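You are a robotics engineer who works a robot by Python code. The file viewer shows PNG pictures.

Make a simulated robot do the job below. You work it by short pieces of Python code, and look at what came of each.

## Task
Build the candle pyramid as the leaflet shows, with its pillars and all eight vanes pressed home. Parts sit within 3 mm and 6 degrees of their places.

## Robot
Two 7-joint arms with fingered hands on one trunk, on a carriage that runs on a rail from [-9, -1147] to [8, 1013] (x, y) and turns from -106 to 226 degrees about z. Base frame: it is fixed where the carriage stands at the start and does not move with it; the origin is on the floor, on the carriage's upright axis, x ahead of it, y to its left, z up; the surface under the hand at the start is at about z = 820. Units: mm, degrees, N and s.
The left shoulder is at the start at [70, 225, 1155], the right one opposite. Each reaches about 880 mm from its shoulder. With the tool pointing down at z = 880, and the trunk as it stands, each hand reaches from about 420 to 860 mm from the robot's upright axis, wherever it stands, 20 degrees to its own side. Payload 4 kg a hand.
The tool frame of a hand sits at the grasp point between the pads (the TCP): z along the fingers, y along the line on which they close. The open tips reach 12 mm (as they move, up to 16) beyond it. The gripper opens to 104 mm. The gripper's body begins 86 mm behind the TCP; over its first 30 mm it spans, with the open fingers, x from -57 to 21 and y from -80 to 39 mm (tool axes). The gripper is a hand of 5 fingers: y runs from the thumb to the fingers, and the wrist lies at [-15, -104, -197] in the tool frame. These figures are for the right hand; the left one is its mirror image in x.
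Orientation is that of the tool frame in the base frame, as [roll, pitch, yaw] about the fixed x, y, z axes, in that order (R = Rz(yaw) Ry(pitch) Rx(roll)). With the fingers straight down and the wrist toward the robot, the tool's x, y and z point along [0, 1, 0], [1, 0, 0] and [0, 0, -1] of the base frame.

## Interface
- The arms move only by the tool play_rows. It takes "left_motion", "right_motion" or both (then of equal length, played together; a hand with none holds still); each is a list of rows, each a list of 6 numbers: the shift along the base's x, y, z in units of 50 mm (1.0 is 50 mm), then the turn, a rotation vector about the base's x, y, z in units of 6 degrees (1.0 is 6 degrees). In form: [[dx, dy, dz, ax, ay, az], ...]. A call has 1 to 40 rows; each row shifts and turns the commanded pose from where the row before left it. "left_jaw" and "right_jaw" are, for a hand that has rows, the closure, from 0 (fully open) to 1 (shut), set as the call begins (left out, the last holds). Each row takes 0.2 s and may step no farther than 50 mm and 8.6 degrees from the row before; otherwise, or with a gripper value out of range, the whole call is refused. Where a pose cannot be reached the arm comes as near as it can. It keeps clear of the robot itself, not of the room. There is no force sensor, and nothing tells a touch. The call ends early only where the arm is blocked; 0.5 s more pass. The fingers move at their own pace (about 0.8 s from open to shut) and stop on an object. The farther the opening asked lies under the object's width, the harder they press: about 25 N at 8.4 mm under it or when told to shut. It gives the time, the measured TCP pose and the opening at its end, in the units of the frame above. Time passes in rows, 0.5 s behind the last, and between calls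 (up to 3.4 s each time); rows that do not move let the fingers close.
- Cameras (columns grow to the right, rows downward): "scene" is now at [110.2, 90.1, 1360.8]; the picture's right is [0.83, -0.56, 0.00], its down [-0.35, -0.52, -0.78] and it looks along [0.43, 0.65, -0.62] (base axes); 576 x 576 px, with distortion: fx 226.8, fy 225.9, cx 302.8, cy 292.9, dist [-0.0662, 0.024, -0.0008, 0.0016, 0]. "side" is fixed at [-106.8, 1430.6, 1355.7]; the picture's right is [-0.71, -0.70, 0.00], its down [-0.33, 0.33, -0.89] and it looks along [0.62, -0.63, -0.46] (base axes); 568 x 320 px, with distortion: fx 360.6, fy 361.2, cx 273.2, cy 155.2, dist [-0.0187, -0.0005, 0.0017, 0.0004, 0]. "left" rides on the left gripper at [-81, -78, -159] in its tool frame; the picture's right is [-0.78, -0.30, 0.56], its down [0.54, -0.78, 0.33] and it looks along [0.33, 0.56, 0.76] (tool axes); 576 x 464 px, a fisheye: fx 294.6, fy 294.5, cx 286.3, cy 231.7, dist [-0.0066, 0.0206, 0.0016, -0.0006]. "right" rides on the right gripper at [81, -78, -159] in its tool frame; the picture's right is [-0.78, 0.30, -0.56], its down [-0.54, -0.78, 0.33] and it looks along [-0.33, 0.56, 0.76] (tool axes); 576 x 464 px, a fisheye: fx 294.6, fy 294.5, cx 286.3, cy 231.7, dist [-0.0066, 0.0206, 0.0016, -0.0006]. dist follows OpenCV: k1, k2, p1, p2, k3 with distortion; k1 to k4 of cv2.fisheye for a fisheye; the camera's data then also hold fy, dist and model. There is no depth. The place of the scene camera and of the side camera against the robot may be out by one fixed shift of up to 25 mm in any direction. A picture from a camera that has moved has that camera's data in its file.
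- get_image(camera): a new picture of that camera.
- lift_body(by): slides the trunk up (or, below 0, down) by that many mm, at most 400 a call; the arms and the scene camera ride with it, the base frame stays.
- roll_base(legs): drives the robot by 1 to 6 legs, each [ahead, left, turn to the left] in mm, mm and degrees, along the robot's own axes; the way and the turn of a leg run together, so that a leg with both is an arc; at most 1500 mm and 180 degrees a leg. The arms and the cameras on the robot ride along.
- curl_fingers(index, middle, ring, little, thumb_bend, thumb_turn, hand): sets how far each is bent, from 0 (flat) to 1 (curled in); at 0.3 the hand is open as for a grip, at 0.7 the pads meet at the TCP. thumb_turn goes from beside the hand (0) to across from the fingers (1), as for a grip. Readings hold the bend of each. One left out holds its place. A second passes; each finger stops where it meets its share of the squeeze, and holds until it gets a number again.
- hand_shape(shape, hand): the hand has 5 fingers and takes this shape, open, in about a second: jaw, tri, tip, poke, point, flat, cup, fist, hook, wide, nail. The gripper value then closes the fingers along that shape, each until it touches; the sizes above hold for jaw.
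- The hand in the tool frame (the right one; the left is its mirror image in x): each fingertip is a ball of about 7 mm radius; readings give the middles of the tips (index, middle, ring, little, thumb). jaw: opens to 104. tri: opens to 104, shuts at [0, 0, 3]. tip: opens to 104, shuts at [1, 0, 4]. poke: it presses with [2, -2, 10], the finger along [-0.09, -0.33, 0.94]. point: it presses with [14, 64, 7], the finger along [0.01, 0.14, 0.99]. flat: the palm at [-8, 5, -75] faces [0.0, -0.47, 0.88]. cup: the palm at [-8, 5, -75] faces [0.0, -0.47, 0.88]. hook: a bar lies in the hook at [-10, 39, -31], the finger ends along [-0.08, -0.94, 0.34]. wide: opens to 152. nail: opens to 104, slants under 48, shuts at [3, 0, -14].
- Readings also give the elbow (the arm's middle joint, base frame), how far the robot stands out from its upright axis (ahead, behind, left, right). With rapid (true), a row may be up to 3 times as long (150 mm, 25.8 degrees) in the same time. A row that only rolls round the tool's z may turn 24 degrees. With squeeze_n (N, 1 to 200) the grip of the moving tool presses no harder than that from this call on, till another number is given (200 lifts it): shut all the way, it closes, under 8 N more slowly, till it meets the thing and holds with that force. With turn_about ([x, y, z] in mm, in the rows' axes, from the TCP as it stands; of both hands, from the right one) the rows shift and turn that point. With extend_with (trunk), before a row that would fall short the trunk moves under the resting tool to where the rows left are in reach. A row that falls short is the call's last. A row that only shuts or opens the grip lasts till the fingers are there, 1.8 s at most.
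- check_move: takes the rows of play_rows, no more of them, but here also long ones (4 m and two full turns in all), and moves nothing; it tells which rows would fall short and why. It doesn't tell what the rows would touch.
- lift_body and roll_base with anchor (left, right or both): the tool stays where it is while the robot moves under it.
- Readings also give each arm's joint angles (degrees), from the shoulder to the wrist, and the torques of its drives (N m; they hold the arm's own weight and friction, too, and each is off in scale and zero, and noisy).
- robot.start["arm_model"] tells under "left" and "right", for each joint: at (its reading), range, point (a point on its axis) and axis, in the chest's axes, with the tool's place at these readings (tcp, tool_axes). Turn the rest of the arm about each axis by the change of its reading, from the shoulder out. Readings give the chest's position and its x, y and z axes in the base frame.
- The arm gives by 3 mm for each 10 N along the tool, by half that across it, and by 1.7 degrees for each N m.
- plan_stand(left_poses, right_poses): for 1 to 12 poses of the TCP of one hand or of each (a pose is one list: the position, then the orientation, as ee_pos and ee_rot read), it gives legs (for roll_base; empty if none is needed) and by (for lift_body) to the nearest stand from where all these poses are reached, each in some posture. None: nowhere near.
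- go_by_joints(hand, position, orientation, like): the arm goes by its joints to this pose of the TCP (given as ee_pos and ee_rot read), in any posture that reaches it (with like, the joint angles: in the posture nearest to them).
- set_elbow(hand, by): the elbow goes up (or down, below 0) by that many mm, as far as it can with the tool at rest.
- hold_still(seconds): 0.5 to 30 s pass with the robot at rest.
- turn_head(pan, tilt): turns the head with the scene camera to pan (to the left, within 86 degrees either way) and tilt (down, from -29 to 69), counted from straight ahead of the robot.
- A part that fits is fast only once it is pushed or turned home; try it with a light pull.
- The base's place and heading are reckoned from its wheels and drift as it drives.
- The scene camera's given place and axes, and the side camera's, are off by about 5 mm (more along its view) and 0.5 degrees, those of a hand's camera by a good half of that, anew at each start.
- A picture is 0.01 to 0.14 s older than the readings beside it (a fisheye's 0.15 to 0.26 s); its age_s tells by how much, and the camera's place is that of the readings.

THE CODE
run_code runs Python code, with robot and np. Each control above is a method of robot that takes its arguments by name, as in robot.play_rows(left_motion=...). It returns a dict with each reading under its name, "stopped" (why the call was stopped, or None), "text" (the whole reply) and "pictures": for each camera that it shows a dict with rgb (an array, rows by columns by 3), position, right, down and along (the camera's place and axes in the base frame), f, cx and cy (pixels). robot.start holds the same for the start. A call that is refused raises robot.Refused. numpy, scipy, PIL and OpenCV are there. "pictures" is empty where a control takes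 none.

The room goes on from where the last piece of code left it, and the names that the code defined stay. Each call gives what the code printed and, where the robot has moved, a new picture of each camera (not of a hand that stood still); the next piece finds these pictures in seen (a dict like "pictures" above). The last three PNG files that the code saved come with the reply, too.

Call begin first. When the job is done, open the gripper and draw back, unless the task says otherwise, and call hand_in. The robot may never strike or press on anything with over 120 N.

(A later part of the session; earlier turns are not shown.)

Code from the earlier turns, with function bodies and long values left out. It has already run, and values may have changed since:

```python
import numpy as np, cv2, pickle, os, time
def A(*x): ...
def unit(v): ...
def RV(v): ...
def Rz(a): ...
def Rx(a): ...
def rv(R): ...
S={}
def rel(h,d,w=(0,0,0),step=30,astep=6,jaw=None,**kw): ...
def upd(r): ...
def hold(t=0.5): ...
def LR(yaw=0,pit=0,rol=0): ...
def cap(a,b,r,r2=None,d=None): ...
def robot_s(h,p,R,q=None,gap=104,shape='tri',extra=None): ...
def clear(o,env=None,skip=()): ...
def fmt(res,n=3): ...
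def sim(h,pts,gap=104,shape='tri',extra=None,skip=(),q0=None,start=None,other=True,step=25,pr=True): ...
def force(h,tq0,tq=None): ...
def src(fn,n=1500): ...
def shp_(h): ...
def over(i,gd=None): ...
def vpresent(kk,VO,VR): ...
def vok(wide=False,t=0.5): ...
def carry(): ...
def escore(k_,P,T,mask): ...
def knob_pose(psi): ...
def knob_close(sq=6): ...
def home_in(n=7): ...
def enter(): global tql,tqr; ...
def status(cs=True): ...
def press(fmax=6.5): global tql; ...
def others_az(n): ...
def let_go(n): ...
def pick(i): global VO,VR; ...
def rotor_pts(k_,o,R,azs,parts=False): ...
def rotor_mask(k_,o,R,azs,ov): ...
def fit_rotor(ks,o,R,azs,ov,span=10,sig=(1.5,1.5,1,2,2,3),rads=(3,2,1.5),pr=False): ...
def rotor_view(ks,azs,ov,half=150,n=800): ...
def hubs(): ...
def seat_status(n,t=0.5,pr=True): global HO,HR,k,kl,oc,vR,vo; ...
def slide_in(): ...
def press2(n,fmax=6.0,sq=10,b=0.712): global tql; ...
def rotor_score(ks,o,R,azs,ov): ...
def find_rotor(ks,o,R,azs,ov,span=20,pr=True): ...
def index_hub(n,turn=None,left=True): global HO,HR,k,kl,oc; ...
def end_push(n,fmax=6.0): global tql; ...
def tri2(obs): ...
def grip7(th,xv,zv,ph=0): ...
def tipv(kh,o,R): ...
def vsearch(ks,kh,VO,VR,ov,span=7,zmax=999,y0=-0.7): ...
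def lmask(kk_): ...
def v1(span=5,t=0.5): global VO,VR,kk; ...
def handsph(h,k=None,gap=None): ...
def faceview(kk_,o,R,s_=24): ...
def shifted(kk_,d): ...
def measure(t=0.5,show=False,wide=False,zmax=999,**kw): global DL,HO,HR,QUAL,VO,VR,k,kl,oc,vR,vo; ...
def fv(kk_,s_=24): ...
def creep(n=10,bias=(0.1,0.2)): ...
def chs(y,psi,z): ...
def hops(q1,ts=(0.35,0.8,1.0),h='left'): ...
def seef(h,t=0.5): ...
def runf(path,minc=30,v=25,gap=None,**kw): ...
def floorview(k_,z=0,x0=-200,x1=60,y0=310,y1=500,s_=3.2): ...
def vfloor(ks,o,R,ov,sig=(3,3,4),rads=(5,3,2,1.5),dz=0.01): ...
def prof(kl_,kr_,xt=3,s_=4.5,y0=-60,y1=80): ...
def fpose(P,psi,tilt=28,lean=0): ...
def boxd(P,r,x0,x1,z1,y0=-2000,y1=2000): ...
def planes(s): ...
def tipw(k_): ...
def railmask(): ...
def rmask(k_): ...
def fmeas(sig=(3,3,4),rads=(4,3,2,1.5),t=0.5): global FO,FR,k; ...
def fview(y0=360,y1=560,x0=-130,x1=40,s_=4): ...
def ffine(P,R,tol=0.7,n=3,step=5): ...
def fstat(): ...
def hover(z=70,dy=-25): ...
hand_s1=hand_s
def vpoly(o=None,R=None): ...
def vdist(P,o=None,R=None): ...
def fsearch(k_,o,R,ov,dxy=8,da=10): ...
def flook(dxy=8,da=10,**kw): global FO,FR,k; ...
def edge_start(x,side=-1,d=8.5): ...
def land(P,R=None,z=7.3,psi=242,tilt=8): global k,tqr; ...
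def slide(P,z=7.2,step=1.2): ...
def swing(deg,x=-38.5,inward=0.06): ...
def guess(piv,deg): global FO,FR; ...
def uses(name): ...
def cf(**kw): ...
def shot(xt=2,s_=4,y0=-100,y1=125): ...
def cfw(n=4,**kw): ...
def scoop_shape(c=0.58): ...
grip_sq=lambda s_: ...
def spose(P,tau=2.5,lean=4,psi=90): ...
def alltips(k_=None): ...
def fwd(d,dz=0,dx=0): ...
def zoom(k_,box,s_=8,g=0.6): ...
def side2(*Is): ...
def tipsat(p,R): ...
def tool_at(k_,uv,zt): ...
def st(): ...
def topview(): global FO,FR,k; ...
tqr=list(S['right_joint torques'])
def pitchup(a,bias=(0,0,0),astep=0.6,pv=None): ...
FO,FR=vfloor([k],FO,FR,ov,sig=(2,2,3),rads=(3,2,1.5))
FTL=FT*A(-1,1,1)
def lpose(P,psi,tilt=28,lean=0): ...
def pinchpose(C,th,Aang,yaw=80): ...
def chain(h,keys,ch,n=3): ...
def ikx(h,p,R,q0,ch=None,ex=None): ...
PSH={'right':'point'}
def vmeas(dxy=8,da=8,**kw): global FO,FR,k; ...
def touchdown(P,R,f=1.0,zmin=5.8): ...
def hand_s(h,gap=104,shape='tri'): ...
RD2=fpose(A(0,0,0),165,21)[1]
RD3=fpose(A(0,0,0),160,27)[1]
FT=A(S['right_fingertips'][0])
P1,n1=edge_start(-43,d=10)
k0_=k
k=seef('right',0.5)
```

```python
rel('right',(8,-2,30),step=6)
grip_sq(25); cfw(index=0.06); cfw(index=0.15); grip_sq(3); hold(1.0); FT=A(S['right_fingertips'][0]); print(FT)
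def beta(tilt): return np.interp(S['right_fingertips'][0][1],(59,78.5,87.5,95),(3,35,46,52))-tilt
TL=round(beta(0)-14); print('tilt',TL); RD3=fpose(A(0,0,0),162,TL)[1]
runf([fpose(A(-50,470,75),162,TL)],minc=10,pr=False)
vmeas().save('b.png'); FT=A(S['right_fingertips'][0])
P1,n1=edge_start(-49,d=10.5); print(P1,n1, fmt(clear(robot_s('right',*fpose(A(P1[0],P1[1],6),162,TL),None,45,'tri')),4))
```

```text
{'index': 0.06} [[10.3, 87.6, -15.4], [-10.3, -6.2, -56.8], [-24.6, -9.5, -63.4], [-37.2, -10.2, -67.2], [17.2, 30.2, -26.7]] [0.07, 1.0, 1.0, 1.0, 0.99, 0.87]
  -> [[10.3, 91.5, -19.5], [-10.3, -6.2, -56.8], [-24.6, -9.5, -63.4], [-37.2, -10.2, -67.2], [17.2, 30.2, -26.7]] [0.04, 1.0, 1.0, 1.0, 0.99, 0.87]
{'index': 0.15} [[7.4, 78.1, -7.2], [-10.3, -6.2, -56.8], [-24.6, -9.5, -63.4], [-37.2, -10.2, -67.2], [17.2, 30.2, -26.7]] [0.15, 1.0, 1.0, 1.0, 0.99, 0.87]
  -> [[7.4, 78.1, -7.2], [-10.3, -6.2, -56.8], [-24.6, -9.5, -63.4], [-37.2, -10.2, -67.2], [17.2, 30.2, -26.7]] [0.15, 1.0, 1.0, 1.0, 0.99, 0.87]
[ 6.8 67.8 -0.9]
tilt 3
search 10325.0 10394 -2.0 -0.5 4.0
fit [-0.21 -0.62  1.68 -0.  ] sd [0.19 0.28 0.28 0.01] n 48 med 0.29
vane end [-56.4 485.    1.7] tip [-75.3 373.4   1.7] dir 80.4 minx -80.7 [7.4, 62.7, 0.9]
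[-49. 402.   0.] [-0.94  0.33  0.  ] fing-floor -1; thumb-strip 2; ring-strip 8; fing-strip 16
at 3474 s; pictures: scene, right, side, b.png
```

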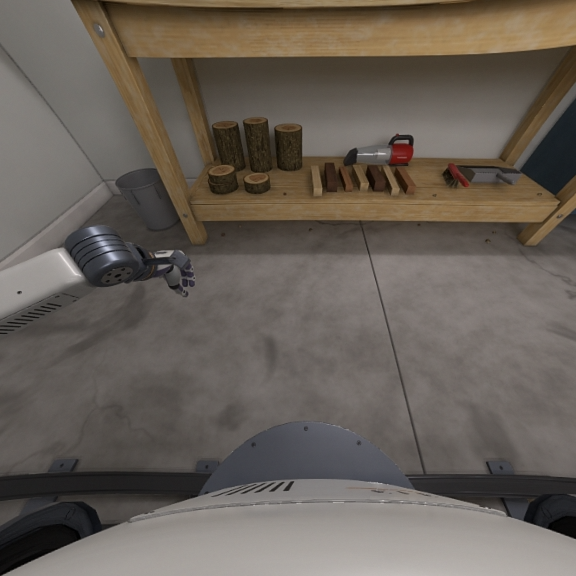

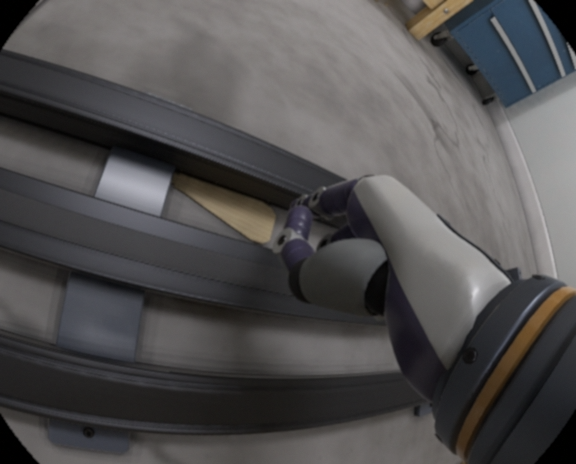

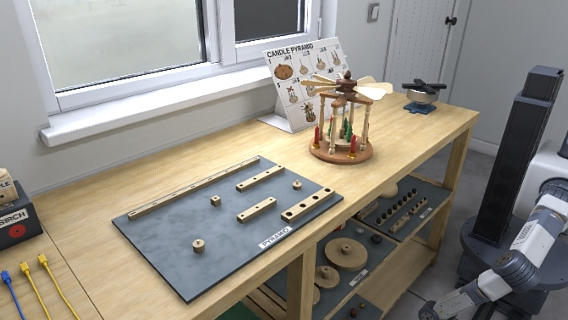

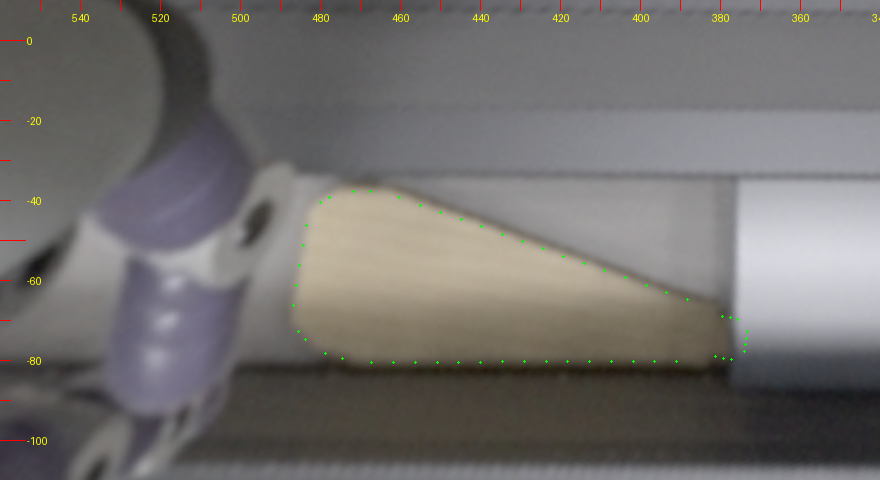

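```python
grip_sq(25); cfw(index=0.16); grip_sq(12); hold(1.0); FT=A(S['right_fingertips'][0]); print(FT)
TL=24; RD3=fpose(A(0,0,0),162,TL)[1]
runf([fpose(A(-49,420,70),162,TL)],minc=10,pr=False); FT=A(S['right_fingertips'][0])
P1,n1=edge_start(-49,d=10.5); print(P1,n1,FT)
t_=touchdown(P1,RD3,f=1.0,zmin=6.0)
for i in range(6):
    rel('right',n1*(2.0 if i<2 else 1.0),step=1); t_,F_=fstat()
    if F_[0]<-1.2 or t_[2]>8.3: break
for i in range(4):
    if abs(F_[0])>5 or t_[2]>8.6 or F_[2]<-7: break
    rel('right',(0,3,0),step=1); t_,F_=fstat()
k=seef('right',0.5); fview(y0=340,y1=560,x0=-110,x1=10,s_=4).save('a.png')
```

```text
{'index': 0.16} [[8.1, 77.0, -7.1], [-10.3, -6.2, -56.8], [-24.6, -9.5, -63.4], [-37.2, -10.2, -67.2], [17.2, 30.2, -26.7]] [0.16, 1.0, 1.0, 1.0, 0.99, 0.87]
  -> [[8.1, 77.0, -7.1], [-10.3, -6.2, -56.8], [-24.6, -9.5, -63.4], [-37.2, -10.2, -67.2], [17.2, 30.2, -26.7]] [0.16, 1.0, 1.0, 1.0, 0.99, 0.87]
[ 9.9 78.  -6.9]
[-49. 402.   0.] [-0.94  0.33  0.  ] [ 9.9 78.  -6.9]
ffine 2 [-49.3 402.4  13.9] err [ 0.3 -0.4 -0.9]
tip [-48.7 402.9   8.7] F [ 0.1  0.2 -0.9] [9.9, 78.0, -6.9]
tip [-48.2 403.    7. ] F [ 0.2  0.1 -1.4] [9.9, 78.0, -6.9]
tip [-48.2 403.1   7. ] F [ 0.1  0.2 -1. ] [9.9, 78.0, -6.9]
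tip [-48.8 402.9   6.8] F [ 0.3 -0.  -1.7] [9.9, 78.0, -6.9]
tip [-50.  402.8   5.7] F [-0.1  0.2 -1.3] [9.9, 78.0, -6.9]
tip [-49.  404.1   6.1] F [-1.4  0.8 -2.9] [8.0, 76.2, -6.4]
tip [-50.3 408.3   6.8] F [-2.1  0.3 -1.6] [8.4, 77.8, -7.2]
tip [-49.2 412.9   5.9] F [ 0.6  0.8 -2.8] [5.1, 76.5, -5.8]
tip [-53.  411.9   6.7] F [-1.7 -0.1 -0.8] [10.9, 78.5, -7.6]
tip [-53.4 418.1   6.9] F [-0.7  1.  -2.2] [6.9, 80.2, -8.7]
at 3499 s; pictures: scene, right, side, a.png
```

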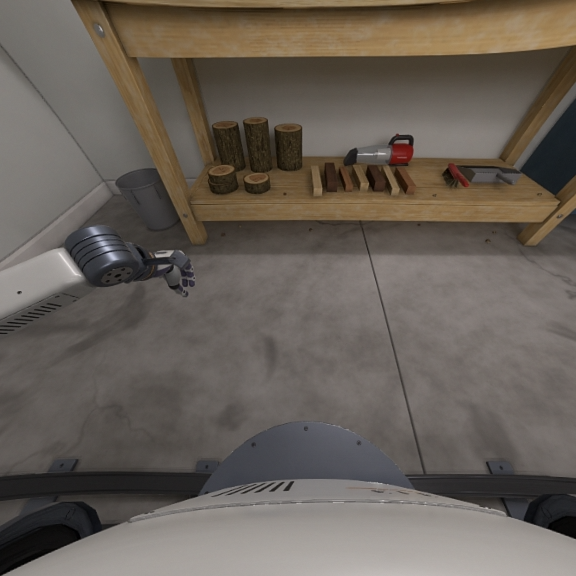

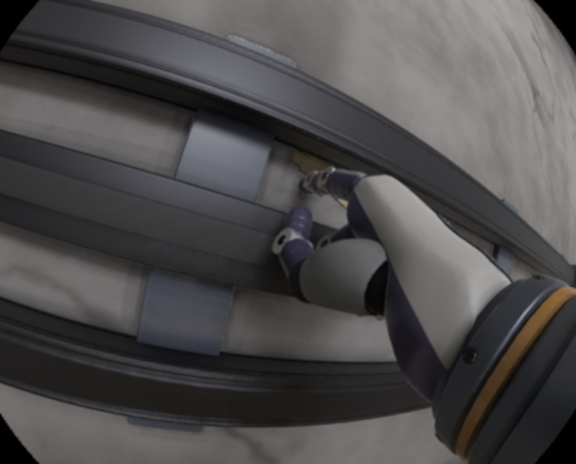

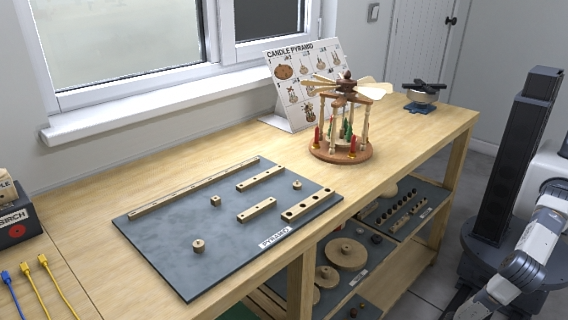

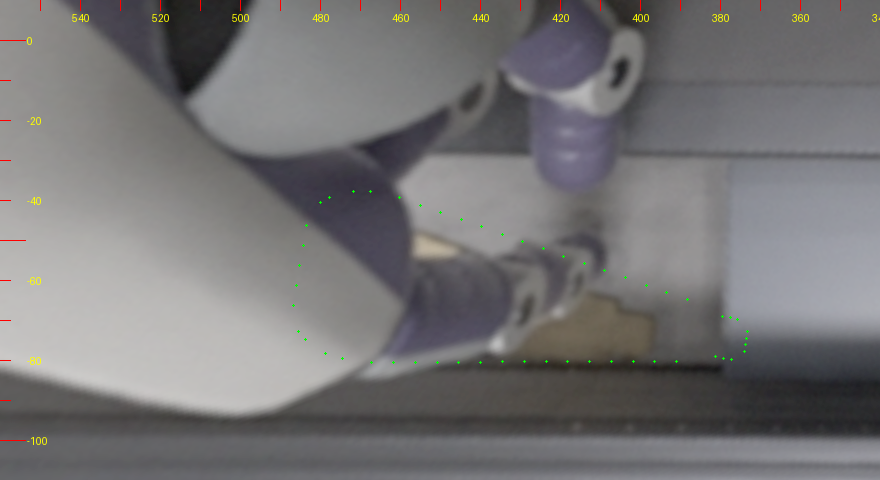

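```python
for i in range(12):
    if abs(F_[0])>5 or t_[2]>8.8 or F_[2]<-7: break
    dx=0.5 if F_[0]<-2.5 else (-0.4 if (F_[0]>-0.8 and t_[0]>-55) else 0)
    rel('right',(dx,4,0),step=1.2); t_,F_=fstat()
k=seef('right',0.5); fview(y0=380,y1=600,x0=-110,x1=10,s_=4).save('a.png')
```

```text
tip [-55.  421.3   7.1] F [-1.4  0.7 -0.9] [8.8, 80.2, -9.2]
tip [-53.3 425.7   5.8] F [ 0.3  0.5 -1.1] [8.0, 78.5, -6.8]
tip [-51.7 428.8   5.9] F [ 0.1  0.7 -0.7] [8.2, 77.8, -6.3]
tip [-52.9 433.7   5.9] F [-2.1  1.8 -1.5] [7.7, 78.9, -7.4]
tip [-55.  434.4   5.4] F [-1.8  0.5 -1.1] [11.2, 79.1, -7.3]
tip [-52.4 442.2   5.7] F [-1.   2.5 -3.3] [6.8, 78.3, -7.7]
tip [-53.9 442.8   5.5] F [ 0.2  1.1 -1.4] [9.5, 78.0, -6.6]
tip [-54.7 449.6   5.8] F [-1.   1.9 -0.9] [7.5, 80.2, -7.8]
tip [-50.5 451.8   6.3] F [ 0.3  2.  -3.1] [8.4, 76.0, -5.9]
tip [-53.7 456.3   5.1] F [-2.7  3.2 -2. ] [9.2, 77.6, -6.6]
tip [-55.1 458.9   5.8] F [-0.6  1.3 -0.2] [11.1, 78.6, -7.3]
tip [-50.  465.9   6.2] F [ 0.1  2.2 -1.6] [6.0, 75.2, -5.1]
at 3521 s; pictures: scene, right, side, a.png
```

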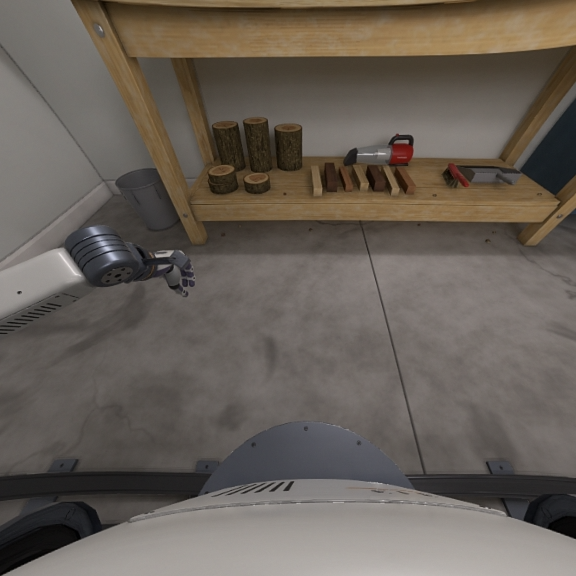

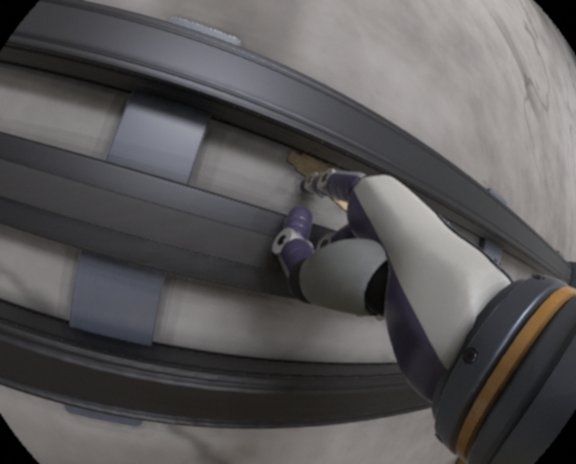

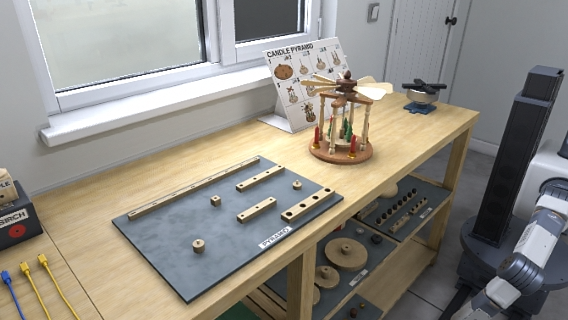

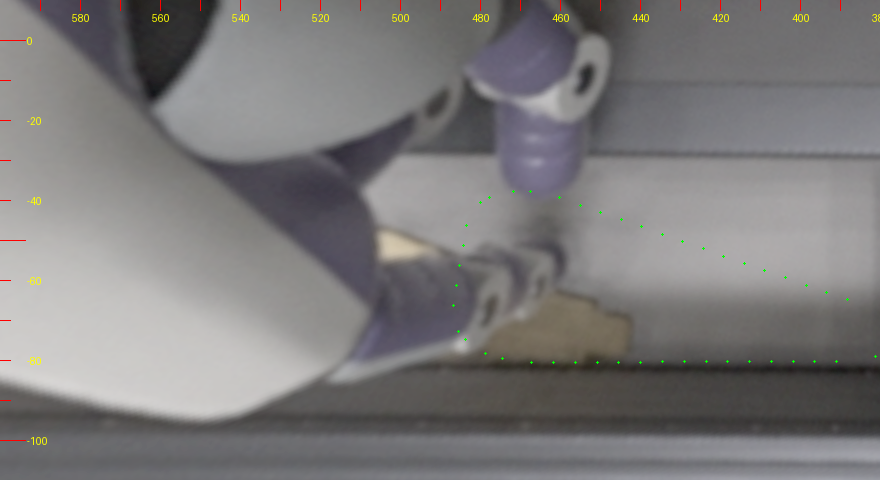

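```python
k0_=k; n1=A(-0.94,0.34,0)
FO=FO+A(0,69,0)
for dz,dx in ((0,1.2),(2,0.7),(2.5,0.8),(2.5,1.2)):
    rel('right',A(-dx,0,dz),step=0.8); t_,F_=fstat()
k=seef('right',0.5); side2(floorview(k0_,2.8,-100,0,420,560,5),floorview(k,2.8,-100,0,420,560,5)).save('a.png')
```

```text
tip [-53.8 463.4   4.9] F [-2.   1.8 -2. ] [9.5, 77.1, -5.6]
tip [-56.  467.9   8.2] F [-1.7  2.  -0.5] [6.4, 79.3, -8.0]
tip [-56.  464.9  10. ] F [-0.1  1.9 -1.2] [9.0, 78.0, -7.1]
tip [-57.3 465.4  13.2] F [-0.2  1.9 -1.7] [8.0, 78.3, -8.0]
at 3529 s; pictures: scene, right, side, a.png
```

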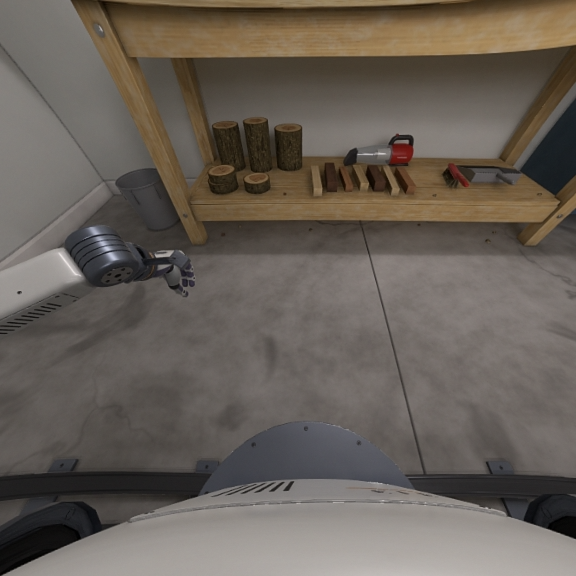

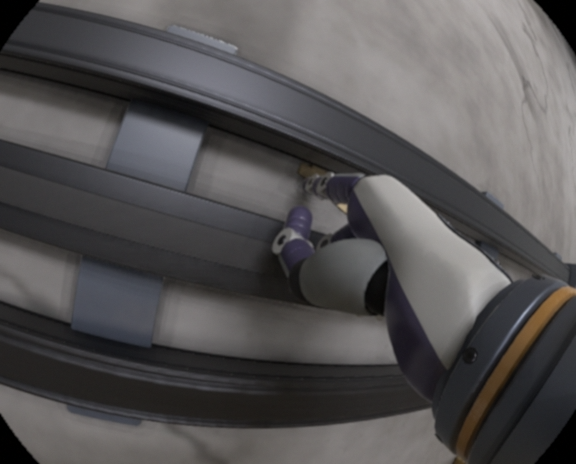

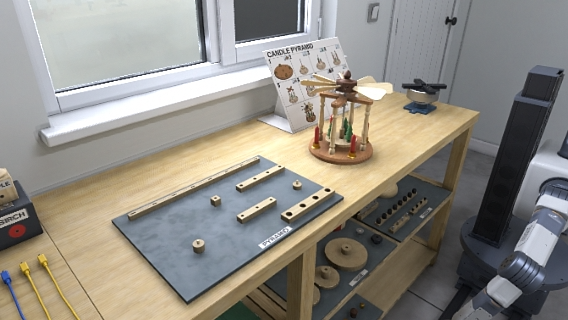

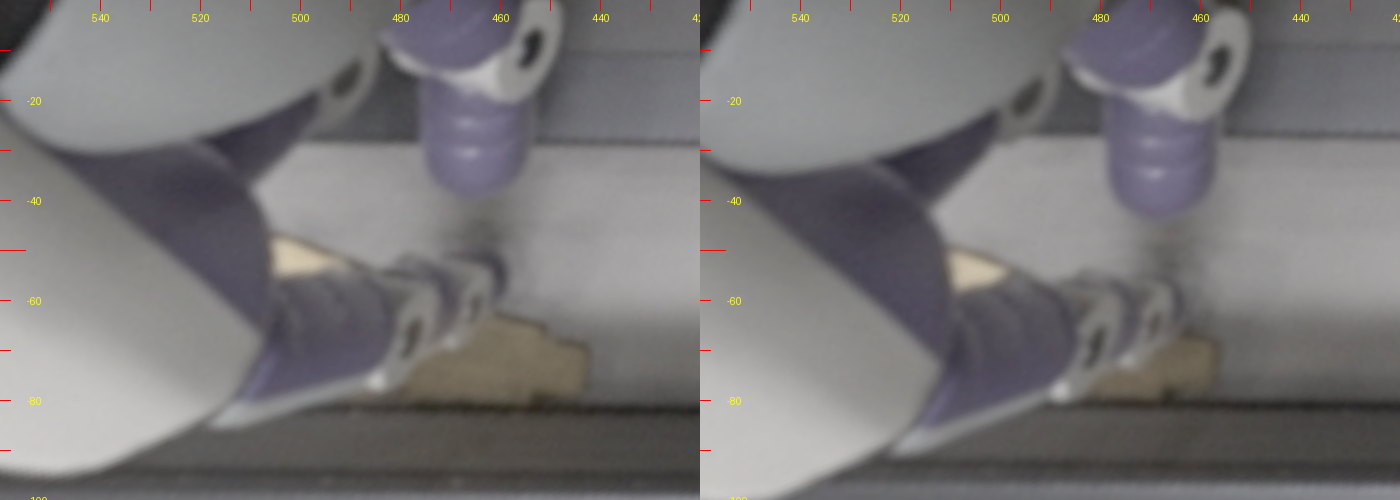

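```python
rel('right',(6,0,10),step=3); rel('right',(0,0,95),step=12)
r=upd(robot.roll_base(legs=[[0,-80,0]])); print(r['stopped'],S['robot x, y, heading'],S['chest position'])
grip_sq(25); upd(robot.hand_shape(shape='tri',hand='right')); hold(1.0); print(S['right_fingertips'],S['right_bend'])
cfw(index=0.3,middle=0.3,ring=1.0,little=1.0,thumb_bend=0.27,thumb_turn=1.0)
PSH={}
TT=A(S['right_fingertips'][4])
def tpose(P,psi=175,tilt=-5,lean=0,T_=None):
    R=Rx(lean)@LR(psi)@Rx(tilt); return A(P)-R@(TT if T_ is None else T_),R
q,w=sim('right',[tpose(A(-38,520,90)),tpose(A(-38,520,7.5)),tpose(A(-70,520,36))],gap=110,shape='tri')
```

```text
None [0.2, -118.2, -179.2] [-1.7, -117.2, 626.2]
[[8.0, 58.0, 3.2], [-8.4, 59.1, 4.8], [-25.0, -7.1, -56.0], [-37.3, -8.6, -61.7], [-0.3, -59.1, 0.6]] [0.3, 0.3, 0.95, 0.96, 0.35, 0.97]
{'index': 0.3, 'middle': 0.3, 'ring': 1.0, 'little': 1.0, 'thumb_bend': 0.27, 'thumb_turn': 1.0} [[5.7, 57.8, 2.4], [-11.1, 58.3, 4.1], [-25.4, -9.1, -61.7], [-36.6, -10.3, -66.6], [0.1, -62.0, 1.2]] [0.3, 0.3, 0.99, 1.0, 0.35, 0.98]
  -> [[5.7, 57.8, 2.4], [-11.1, 58.3, 4.1], [-25.4, -9.1, -61.7], [-36.6, -10.3, -66.6], [0.3, -61.7, 0.3]] [0.3, 0.3, 0.99, 1.0, 0.35, 0.98]
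[-99. 526.  96.] q [   8.   85. -118.   73.   90.   61.   16.] mg 29  elb [-76. 444. 576.] | thumb-rail 53; fing-rail 54; thumb-strip 56
[-99. 526.  13.] q [   3.   68. -119.   53.   96.   62.   21.] mg 28  elb [-77. 417. 483.] | fing-rail -7; thumb-strip -3; thumb-floor -2
[-131.  526.   42.] q [  10.   76. -118.   63.   92.   57.   19.] mg 28  elb [-87. 432. 524.] | thumb-rail 0; fing-rail 8; thumb-floor 12
at 3537 s; pictures: scene, right, left, side
```

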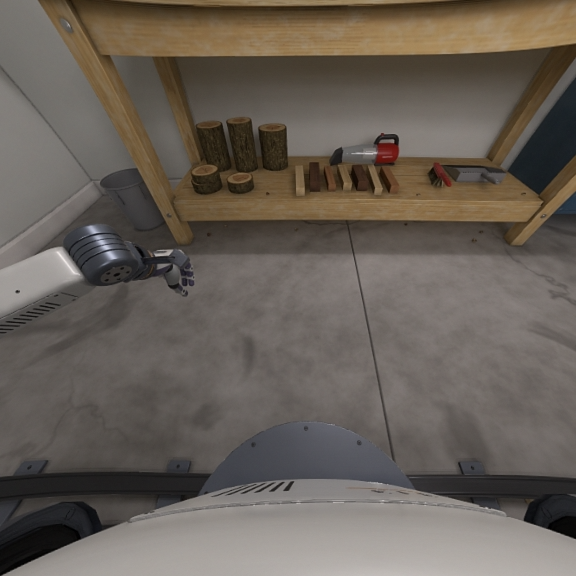

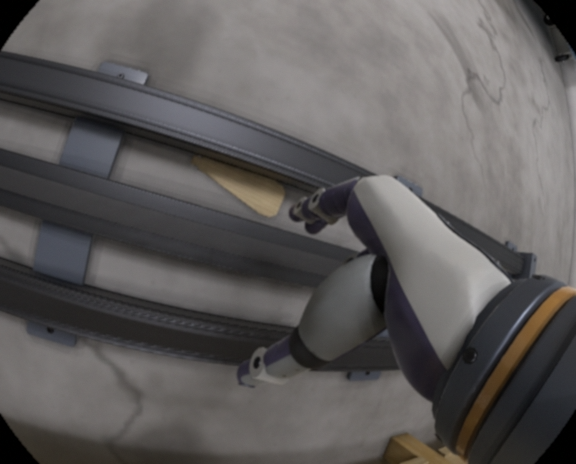

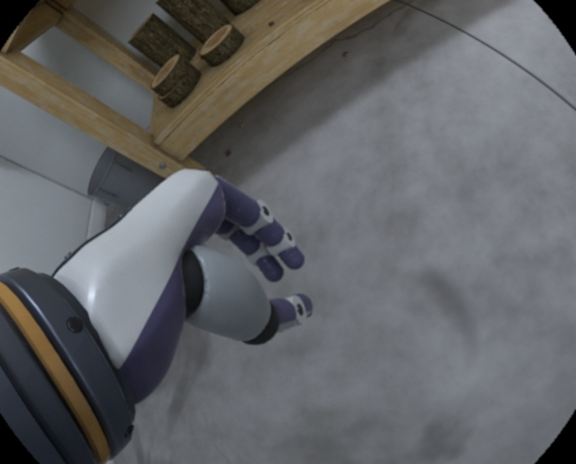

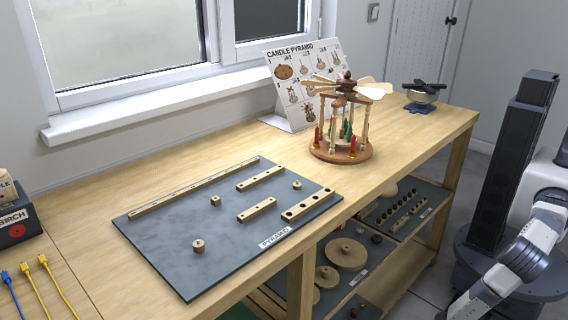

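```python
def hand_s(h,gap=104,shape='tri'):
    o=hand_s1(h,gap,shape)
    ch=lambda L:np.vstack([cap(a[:3],b[:3],a[3],b[3]) for a,b in zip(L[:-1],L[1:])])
    if PSH.get(h)=='live':
        m=A(1,1,1,1) if h=='right' else A(-1,1,1,1); T=A(S[h+'_fingertips'])*m[:3]; F=[]
        for i in (0,1):
            T_=T[i]; M=A((6,-10)[i],31,-86); d=T_-M; nn=unit(A(0,d[2],-d[1])); bow=np.interp(T_[1],(7,20,60,78,92),(17,15,6,2.5,0))
            F.append(ch([(*T_,7),(*(M+d*0.83+nn*bow*0.6),7.5),(*(M+d*0.52+nn*bow),8.5),(*M,10)]))
        o['fing']=m*np.vstack(F)
        o['ring']=m*np.vstack([ch([(x,28,-86,9),(x,py,pz,8),(x,py-26,pz-8,7),(x,-8,-60,7)]) for x,py,pz in ((-26,16,-37),(-40,14,-44))])
        t=T[4]; sl=np.radians(np.interp(t[1],(-78,-60,-46,-10),(-29,7,21,45))); ip=t-21*A(0,np.sin(sl),np.cos(sl))
        o['thumb']=m*ch([(*t,7.5),(*ip,9.5),(t[0]*0.3+2,np.interp(t[1],(-78,-46,-10),(-51,-49,-35)),-55,11),(5,-35,-95,18)])
    return o
PSH={'right':'live'}
cfw(thumb_bend=0.1,index=0.24,middle=0.24); TT=A(S['right_fingertips'][4])
for P in (A(-38,520,7),A(-70,520,36)): print(fmt(clear(robot_s('right',*tpose(P,175,-7),None,110,'tri')),6))
runf([tpose(A(-38,535,85),175,-7)],minc=10)
FO=FO+A(0,13,0)
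def vmeas(dxy=8,da=8,y0=420,y1=640):
    global k,FO,FR
    k=seef('right',0.5); ov=np.vstack([rmask(k),railmask()])
    FO,FR=fsearch(k,FO,FR,None,dxy,da); FO,FR=vfloor([k],FO,FR,ov,sig=(2,2,3),rads=(3,2,1.5))
    print('vane end',np.round(FO,1),'tip',np.round(FO+FR[:,2]*113.2,1),'dir %.1f'%np.degrees(np.arctan2(-FR[1,2],-FR[0,2])),'minx %.1f'%vpoly()[:,0].min())
    return fview(y0=y0,y1=y1,x0=-110,x1=10,s_=4)
vmeas().save('a.png')
```

```text
{'thumb_bend': 0.1, 'index': 0.24, 'middle': 0.24} [[7.7, 65.1, 0.1], [-10.6, 69.0, 2.4], [-25.4, -9.1, -61.7], [-36.6, -10.3, -66.6], [1.2, -73.9, -5.5]] [0.25, 0.24, 0.99, 1.0, 0.13, 0.95]
  -> [[7.7, 65.1, 0.1], [-10.6, 69.0, 2.4], [-25.4, -9.1, -61.7], [-36.6, -10.3, -66.6], [1.2, -73.9, -5.5]] [0.25, 0.24, 0.99, 1.0, 0.12, 0.95]
ring-rail -1; thumb-floor -0; thumb-strip 8; fing-floor 10; thumb-rail 17; fing-rail 32
thumb-rail -2; thumb-floor 28; ring-rail 34; fing-floor 39; thumb-strip 41; palm-rail 67
[-112.  543.   89.] q [   8.   82. -118.   67.   90.   63.   19.] mg 29  elb [-78. 441. 559.] | thumb-rail 51; fing-rail 52; thumb-strip 53
search 7289.0 7289 -0.5 3.5 8.0
fit [-0.77  1.24 -0.07 -0.  ] sd [0.31 0.86 0.29 0.01] n 37 med 0.15
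vane end [-52.9 576.1   1.7] tip [-72.9 464.7   1.7] dir 79.8 minx -77.9
at 3541 s; pictures: scene, right, side, a.png
```

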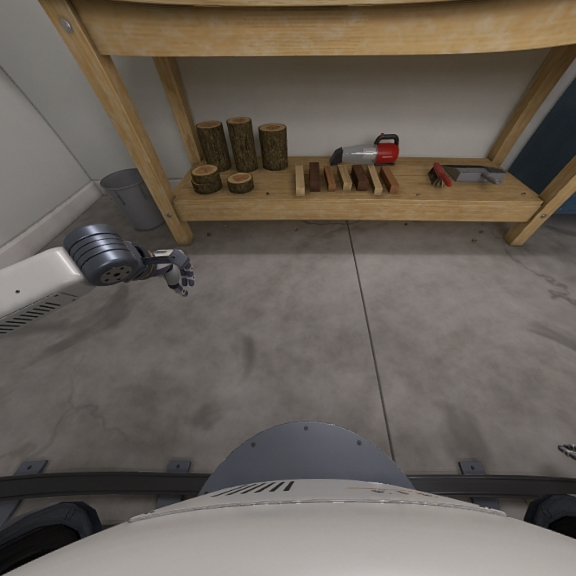

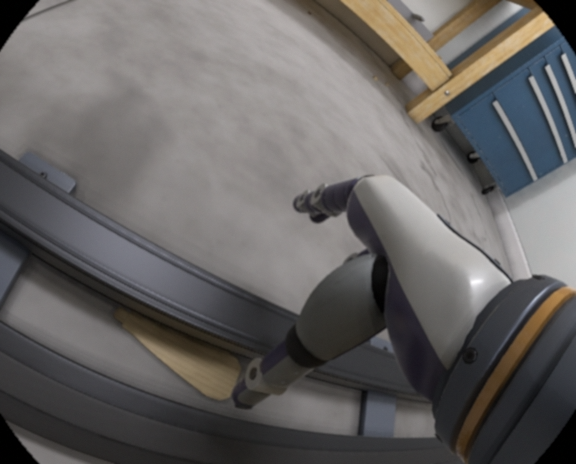

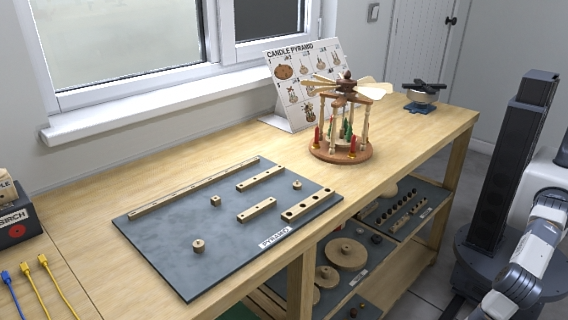

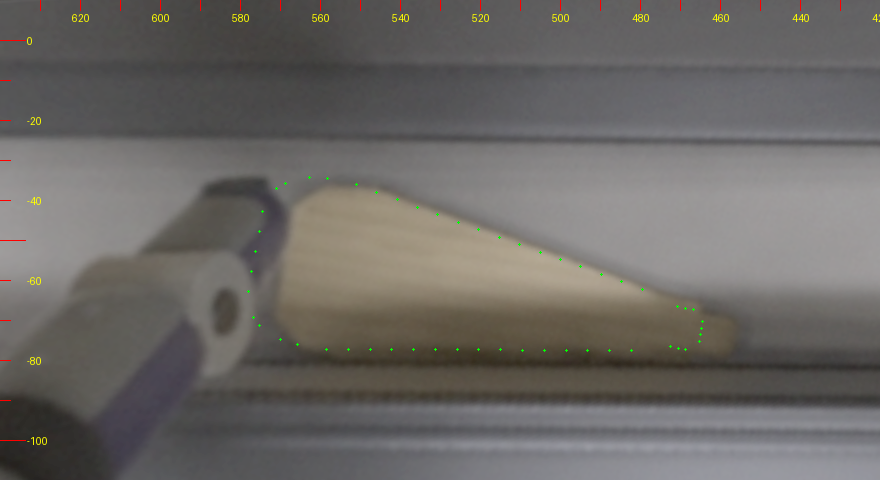

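```python
FO=A(-56.2,568.3,1.7); FR=Rz(80.4-np.degrees(np.arctan2(-FR[1,2],-FR[0,2])))@FR
TP=(172,-9,8); RT=tpose(A(0,0,0),*TP)[1]
def thw(k_=None):
    k_=k_ or seef('right',0); return k_['p']+k_['R']@A(S['right_fingertips'][4])
def tstat():
    k_=seef('right'); F=force('right',tqr); t_=thw(k_); print('thumb',np.round(t_,1),'F',np.round(F,1),S['right_fingertips'][4]); return t_,F
def tfine(P,R,tol=0.7,n=3,step=5):
    for i in range(n+1):
        k_=seef('right'); e=A(P)-thw(k_); w=rv(R@k_['R'].T)
        if np.linalg.norm(e)<tol or i==n: break
        g=0.95 if np.linalg.norm(e)>3 else 0.6
        w=w*g if np.linalg.norm(w)>0.6 else A(0,0,0); lever=k_['R']@A(S['right_fingertips'][4])
        rel('right',e*g-(RV(w)@lever-lever),w,step=step)
    print('tfine',i,np.round(thw(k_),1),'err',np.round(e,1)); return k_
grip_sq(8); hold(0.5); TT=A(S['right_fingertips'][4]); print(TT)
P1,n1=edge_start(-38.5,d=9.5); print(P1,n1,fmt(clear(robot_s('right',*tpose(A(P1[0],P1[1],6.5),*TP),None,110,'tri')),5))
runf([tpose(A(P1[0],P1[1],55),*TP),tpose(A(P1[0],P1[1],17),*TP)],minc=3)
k=tfine(A(P1[0],P1[1],14),RT,n=2); rel('right',(0,0,-4),step=1.5); k=seef('right'); tqr=list(S['right_joint torques']); t_,F_=tstat()
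for i in range(8):
    rel('right',(0,0,-0.7),step=1); t_,F_=tstat()
    if F_[2]<-1.6 or t_[2]<5.5: break
k=seef('right',0.5); fview(y0=440,y1=600,x0=-100,x1=0,s_=5).save('a.png')
```

```text
[  1.  -75.5  -5.8]
[-38.5 517.    0. ] [-0.94  0.33  0.  ] thumb-floor -1; ring-rail 7; thumb-strip 8; thumb-rail 16; fing-floor 18
[-113.  528.   63.] q [   4.   78. -114.   71.  104.   64.    3.] mg 32  elb [-76. 436. 538.] | thumb-strip 25; thumb-rail 34; thumb-floor 48
[-113.  528.   25.] q [   2.   71. -114.   62.  106.   64.    6.] mg 33  elb [-75. 422. 497.] | thumb-strip 8; thumb-floor 10; ring-rail 17
tfine 1 [-39.1 516.9  14. ] err [ 0.6  0.1 -0. ]
thumb [-39.7 515.4  12. ] F [ 0.   0.  -0.2] [1.0, -75.5, -5.8]
thumb [-39.1 516.   10.8] F [ 0.2 -0.   0.2] [1.0, -75.5, -5.8]
thumb [-39.1 516.   10.8] F [ 0.   0.1 -0.3] [1.0, -75.5, -5.8]
thumb [-38.7 515.7   9.3] F [0.2 0.1 0. ] [1.0, -75.5, -5.8]
thumb [-38.7 515.8   9.3] F [ 0.1 -0.1 -0.1] [1.0, -75.5, -5.8]
thumb [-38.6 516.2   9. ] F [ 0.1 -0.1 -0.2] [1.0, -75.5, -5.8]
thumb [-39.6 516.5   6.6] F [ 0.2 -0.3 -0.6] [0.5, -75.7, -5.7]
thumb [-39.7 517.4   7.2] F [-0.7  0.6 -1.7] [-0.8, -73.9, -5.6]
at 3555 s; pictures: scene, right, side, a.png
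```

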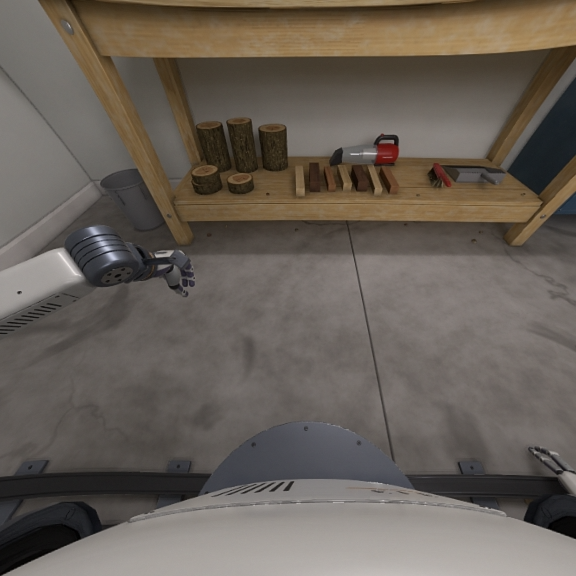

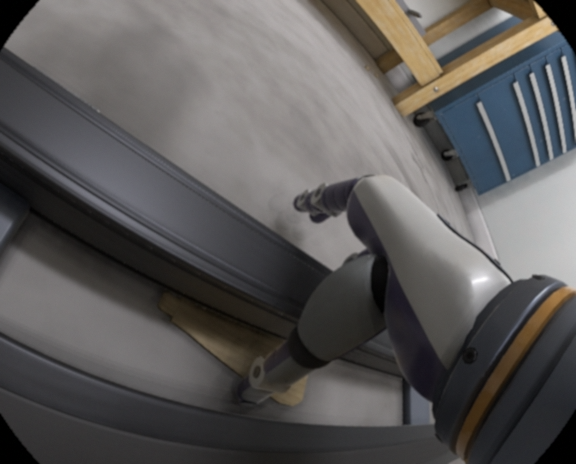

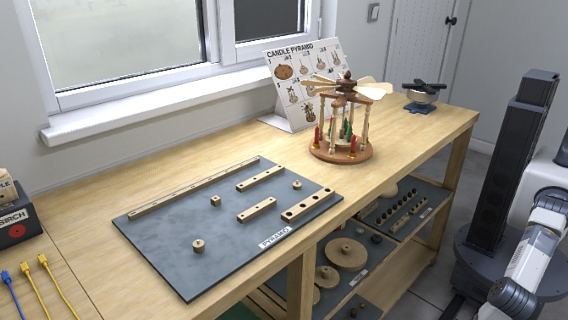

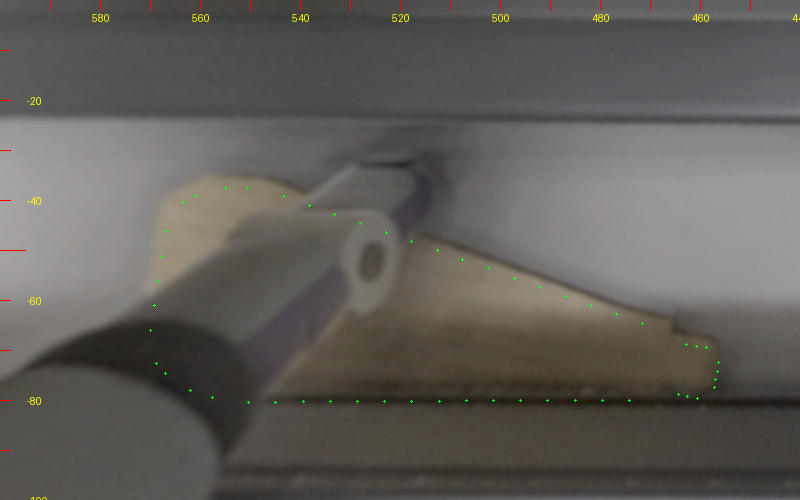

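```python
FO=FO+A(1.8,0,0)
rel('right',n1*1.5+A(0,0,-0.5),step=0.8); t_,F_=tstat()
for i in range(4):
    if F_[0]<-3.5 or t_[2]>8.5: break
    rel('right',n1*1.0+A(0,0,-0.2),step=0.8); t_,F_=tstat()
k=seef('right',0.5); k0_=k; side2(fview(y0=440,y1=600,x0=-100,x1=0,s_=5),zoom(k,(150,280,320,420),4)).save('a.png')
```

```text
thumb [-39.5 522.8   8.6] F [-0.1 -0.2 -0.6] [-5.0, -75.3, -8.0]
at 3556 s; pictures: scene, right, side, a.png
```

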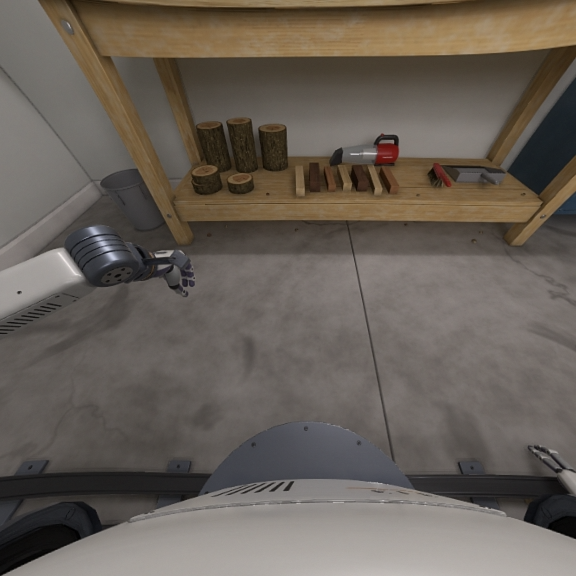

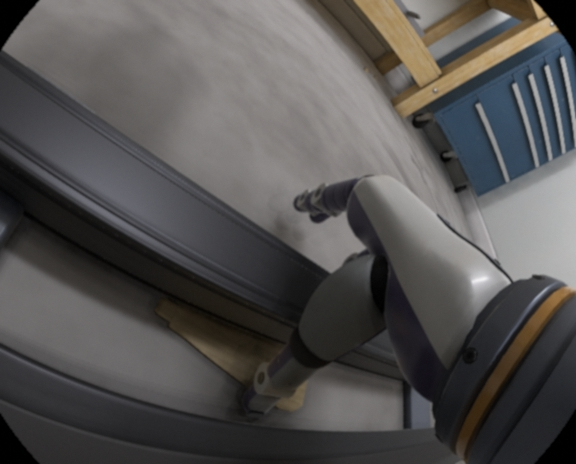

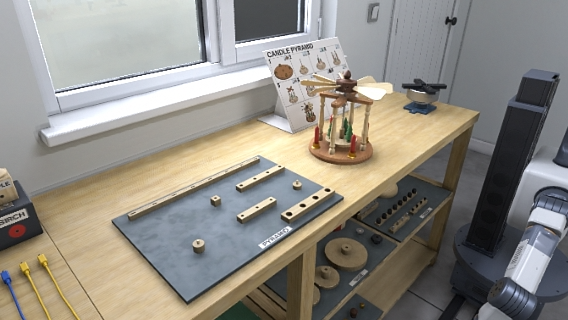

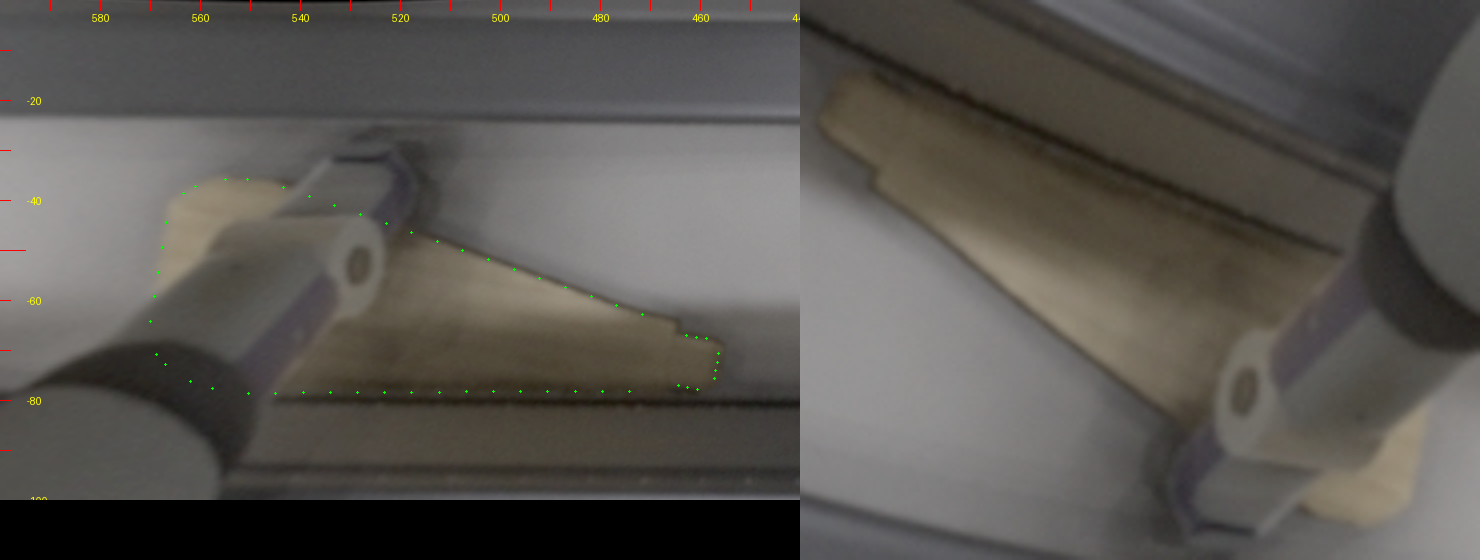

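```python
for n in ['tpose','tfine','tstat','thw','runf','fview','vmeas','fsearch','vpoly','vdist','alltips','tipw','ffine','curl','cf','cfw']:
    try:
        src(n)
    except Exception as e:
        print(n,'ERR',e)
```

```text
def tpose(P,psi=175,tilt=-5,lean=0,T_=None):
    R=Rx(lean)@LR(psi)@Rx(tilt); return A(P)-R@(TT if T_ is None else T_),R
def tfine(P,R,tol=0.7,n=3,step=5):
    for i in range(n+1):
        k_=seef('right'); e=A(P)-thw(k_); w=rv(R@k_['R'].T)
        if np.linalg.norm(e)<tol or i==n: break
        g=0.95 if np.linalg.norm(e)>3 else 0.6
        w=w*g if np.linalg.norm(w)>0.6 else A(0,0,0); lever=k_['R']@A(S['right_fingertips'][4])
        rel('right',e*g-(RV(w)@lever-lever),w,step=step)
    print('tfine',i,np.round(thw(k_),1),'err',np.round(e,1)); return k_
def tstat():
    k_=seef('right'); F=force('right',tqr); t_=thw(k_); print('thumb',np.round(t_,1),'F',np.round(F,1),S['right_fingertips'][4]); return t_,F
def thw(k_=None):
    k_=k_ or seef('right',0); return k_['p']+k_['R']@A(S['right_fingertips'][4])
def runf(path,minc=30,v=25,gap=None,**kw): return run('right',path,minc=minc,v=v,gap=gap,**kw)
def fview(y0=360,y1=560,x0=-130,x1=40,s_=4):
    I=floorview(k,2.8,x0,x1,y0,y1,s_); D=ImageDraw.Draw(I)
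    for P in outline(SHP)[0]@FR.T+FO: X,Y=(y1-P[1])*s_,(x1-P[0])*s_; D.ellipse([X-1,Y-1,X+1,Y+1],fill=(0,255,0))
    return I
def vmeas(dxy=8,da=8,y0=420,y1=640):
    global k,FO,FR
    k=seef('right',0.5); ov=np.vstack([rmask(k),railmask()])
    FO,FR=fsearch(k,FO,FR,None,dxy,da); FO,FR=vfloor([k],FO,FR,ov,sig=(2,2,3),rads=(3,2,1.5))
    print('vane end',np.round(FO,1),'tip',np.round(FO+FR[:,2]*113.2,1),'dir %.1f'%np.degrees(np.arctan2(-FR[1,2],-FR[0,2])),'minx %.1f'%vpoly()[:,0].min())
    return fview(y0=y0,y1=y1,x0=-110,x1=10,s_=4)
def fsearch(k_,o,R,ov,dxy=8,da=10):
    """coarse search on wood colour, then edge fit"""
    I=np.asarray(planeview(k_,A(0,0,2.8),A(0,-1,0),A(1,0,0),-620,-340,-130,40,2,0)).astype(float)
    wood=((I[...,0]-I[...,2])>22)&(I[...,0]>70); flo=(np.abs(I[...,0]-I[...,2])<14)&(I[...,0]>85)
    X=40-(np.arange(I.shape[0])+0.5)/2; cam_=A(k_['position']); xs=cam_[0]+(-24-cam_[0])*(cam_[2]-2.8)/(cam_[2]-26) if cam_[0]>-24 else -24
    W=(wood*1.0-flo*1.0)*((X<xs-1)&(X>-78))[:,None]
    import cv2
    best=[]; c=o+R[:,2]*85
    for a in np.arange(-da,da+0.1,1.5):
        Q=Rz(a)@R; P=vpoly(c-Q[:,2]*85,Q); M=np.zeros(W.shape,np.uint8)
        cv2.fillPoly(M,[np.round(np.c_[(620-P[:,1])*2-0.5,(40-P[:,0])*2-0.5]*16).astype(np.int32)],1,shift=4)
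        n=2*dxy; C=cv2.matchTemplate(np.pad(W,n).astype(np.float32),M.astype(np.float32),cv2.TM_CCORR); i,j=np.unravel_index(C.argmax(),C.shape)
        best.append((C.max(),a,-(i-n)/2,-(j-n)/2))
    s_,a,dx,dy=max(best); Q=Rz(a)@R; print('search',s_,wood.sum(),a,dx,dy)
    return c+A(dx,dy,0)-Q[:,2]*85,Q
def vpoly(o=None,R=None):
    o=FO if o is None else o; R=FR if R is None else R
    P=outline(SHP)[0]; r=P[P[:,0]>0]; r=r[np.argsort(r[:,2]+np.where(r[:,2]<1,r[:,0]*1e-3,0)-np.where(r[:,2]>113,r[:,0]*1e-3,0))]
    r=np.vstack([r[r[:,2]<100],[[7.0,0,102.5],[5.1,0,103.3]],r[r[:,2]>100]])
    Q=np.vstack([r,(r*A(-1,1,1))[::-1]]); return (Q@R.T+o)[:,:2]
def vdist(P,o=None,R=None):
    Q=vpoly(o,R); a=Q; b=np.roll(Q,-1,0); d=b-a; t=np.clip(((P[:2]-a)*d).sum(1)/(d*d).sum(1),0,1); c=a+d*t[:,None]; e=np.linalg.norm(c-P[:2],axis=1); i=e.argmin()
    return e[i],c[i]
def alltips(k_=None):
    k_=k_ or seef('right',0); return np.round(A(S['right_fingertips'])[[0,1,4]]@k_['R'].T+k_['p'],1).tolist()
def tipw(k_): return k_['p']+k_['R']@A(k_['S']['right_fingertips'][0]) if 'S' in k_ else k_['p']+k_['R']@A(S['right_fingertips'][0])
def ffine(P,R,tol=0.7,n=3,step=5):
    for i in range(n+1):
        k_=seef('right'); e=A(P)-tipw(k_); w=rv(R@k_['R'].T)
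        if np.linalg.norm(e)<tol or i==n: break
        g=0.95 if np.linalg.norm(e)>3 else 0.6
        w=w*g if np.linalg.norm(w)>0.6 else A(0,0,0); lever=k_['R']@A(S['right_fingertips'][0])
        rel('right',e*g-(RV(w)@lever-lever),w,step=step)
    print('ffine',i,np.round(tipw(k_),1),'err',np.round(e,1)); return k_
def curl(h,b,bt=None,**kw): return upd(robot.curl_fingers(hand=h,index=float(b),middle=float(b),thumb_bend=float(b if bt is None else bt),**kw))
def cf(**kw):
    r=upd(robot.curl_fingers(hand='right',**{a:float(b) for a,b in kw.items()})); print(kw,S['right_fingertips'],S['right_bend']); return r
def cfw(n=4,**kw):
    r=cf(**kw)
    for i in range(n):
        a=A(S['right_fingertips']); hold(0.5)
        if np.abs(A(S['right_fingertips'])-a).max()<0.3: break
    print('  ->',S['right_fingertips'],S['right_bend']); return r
at 3556 s; pictures: none, as the robot has not moved
```

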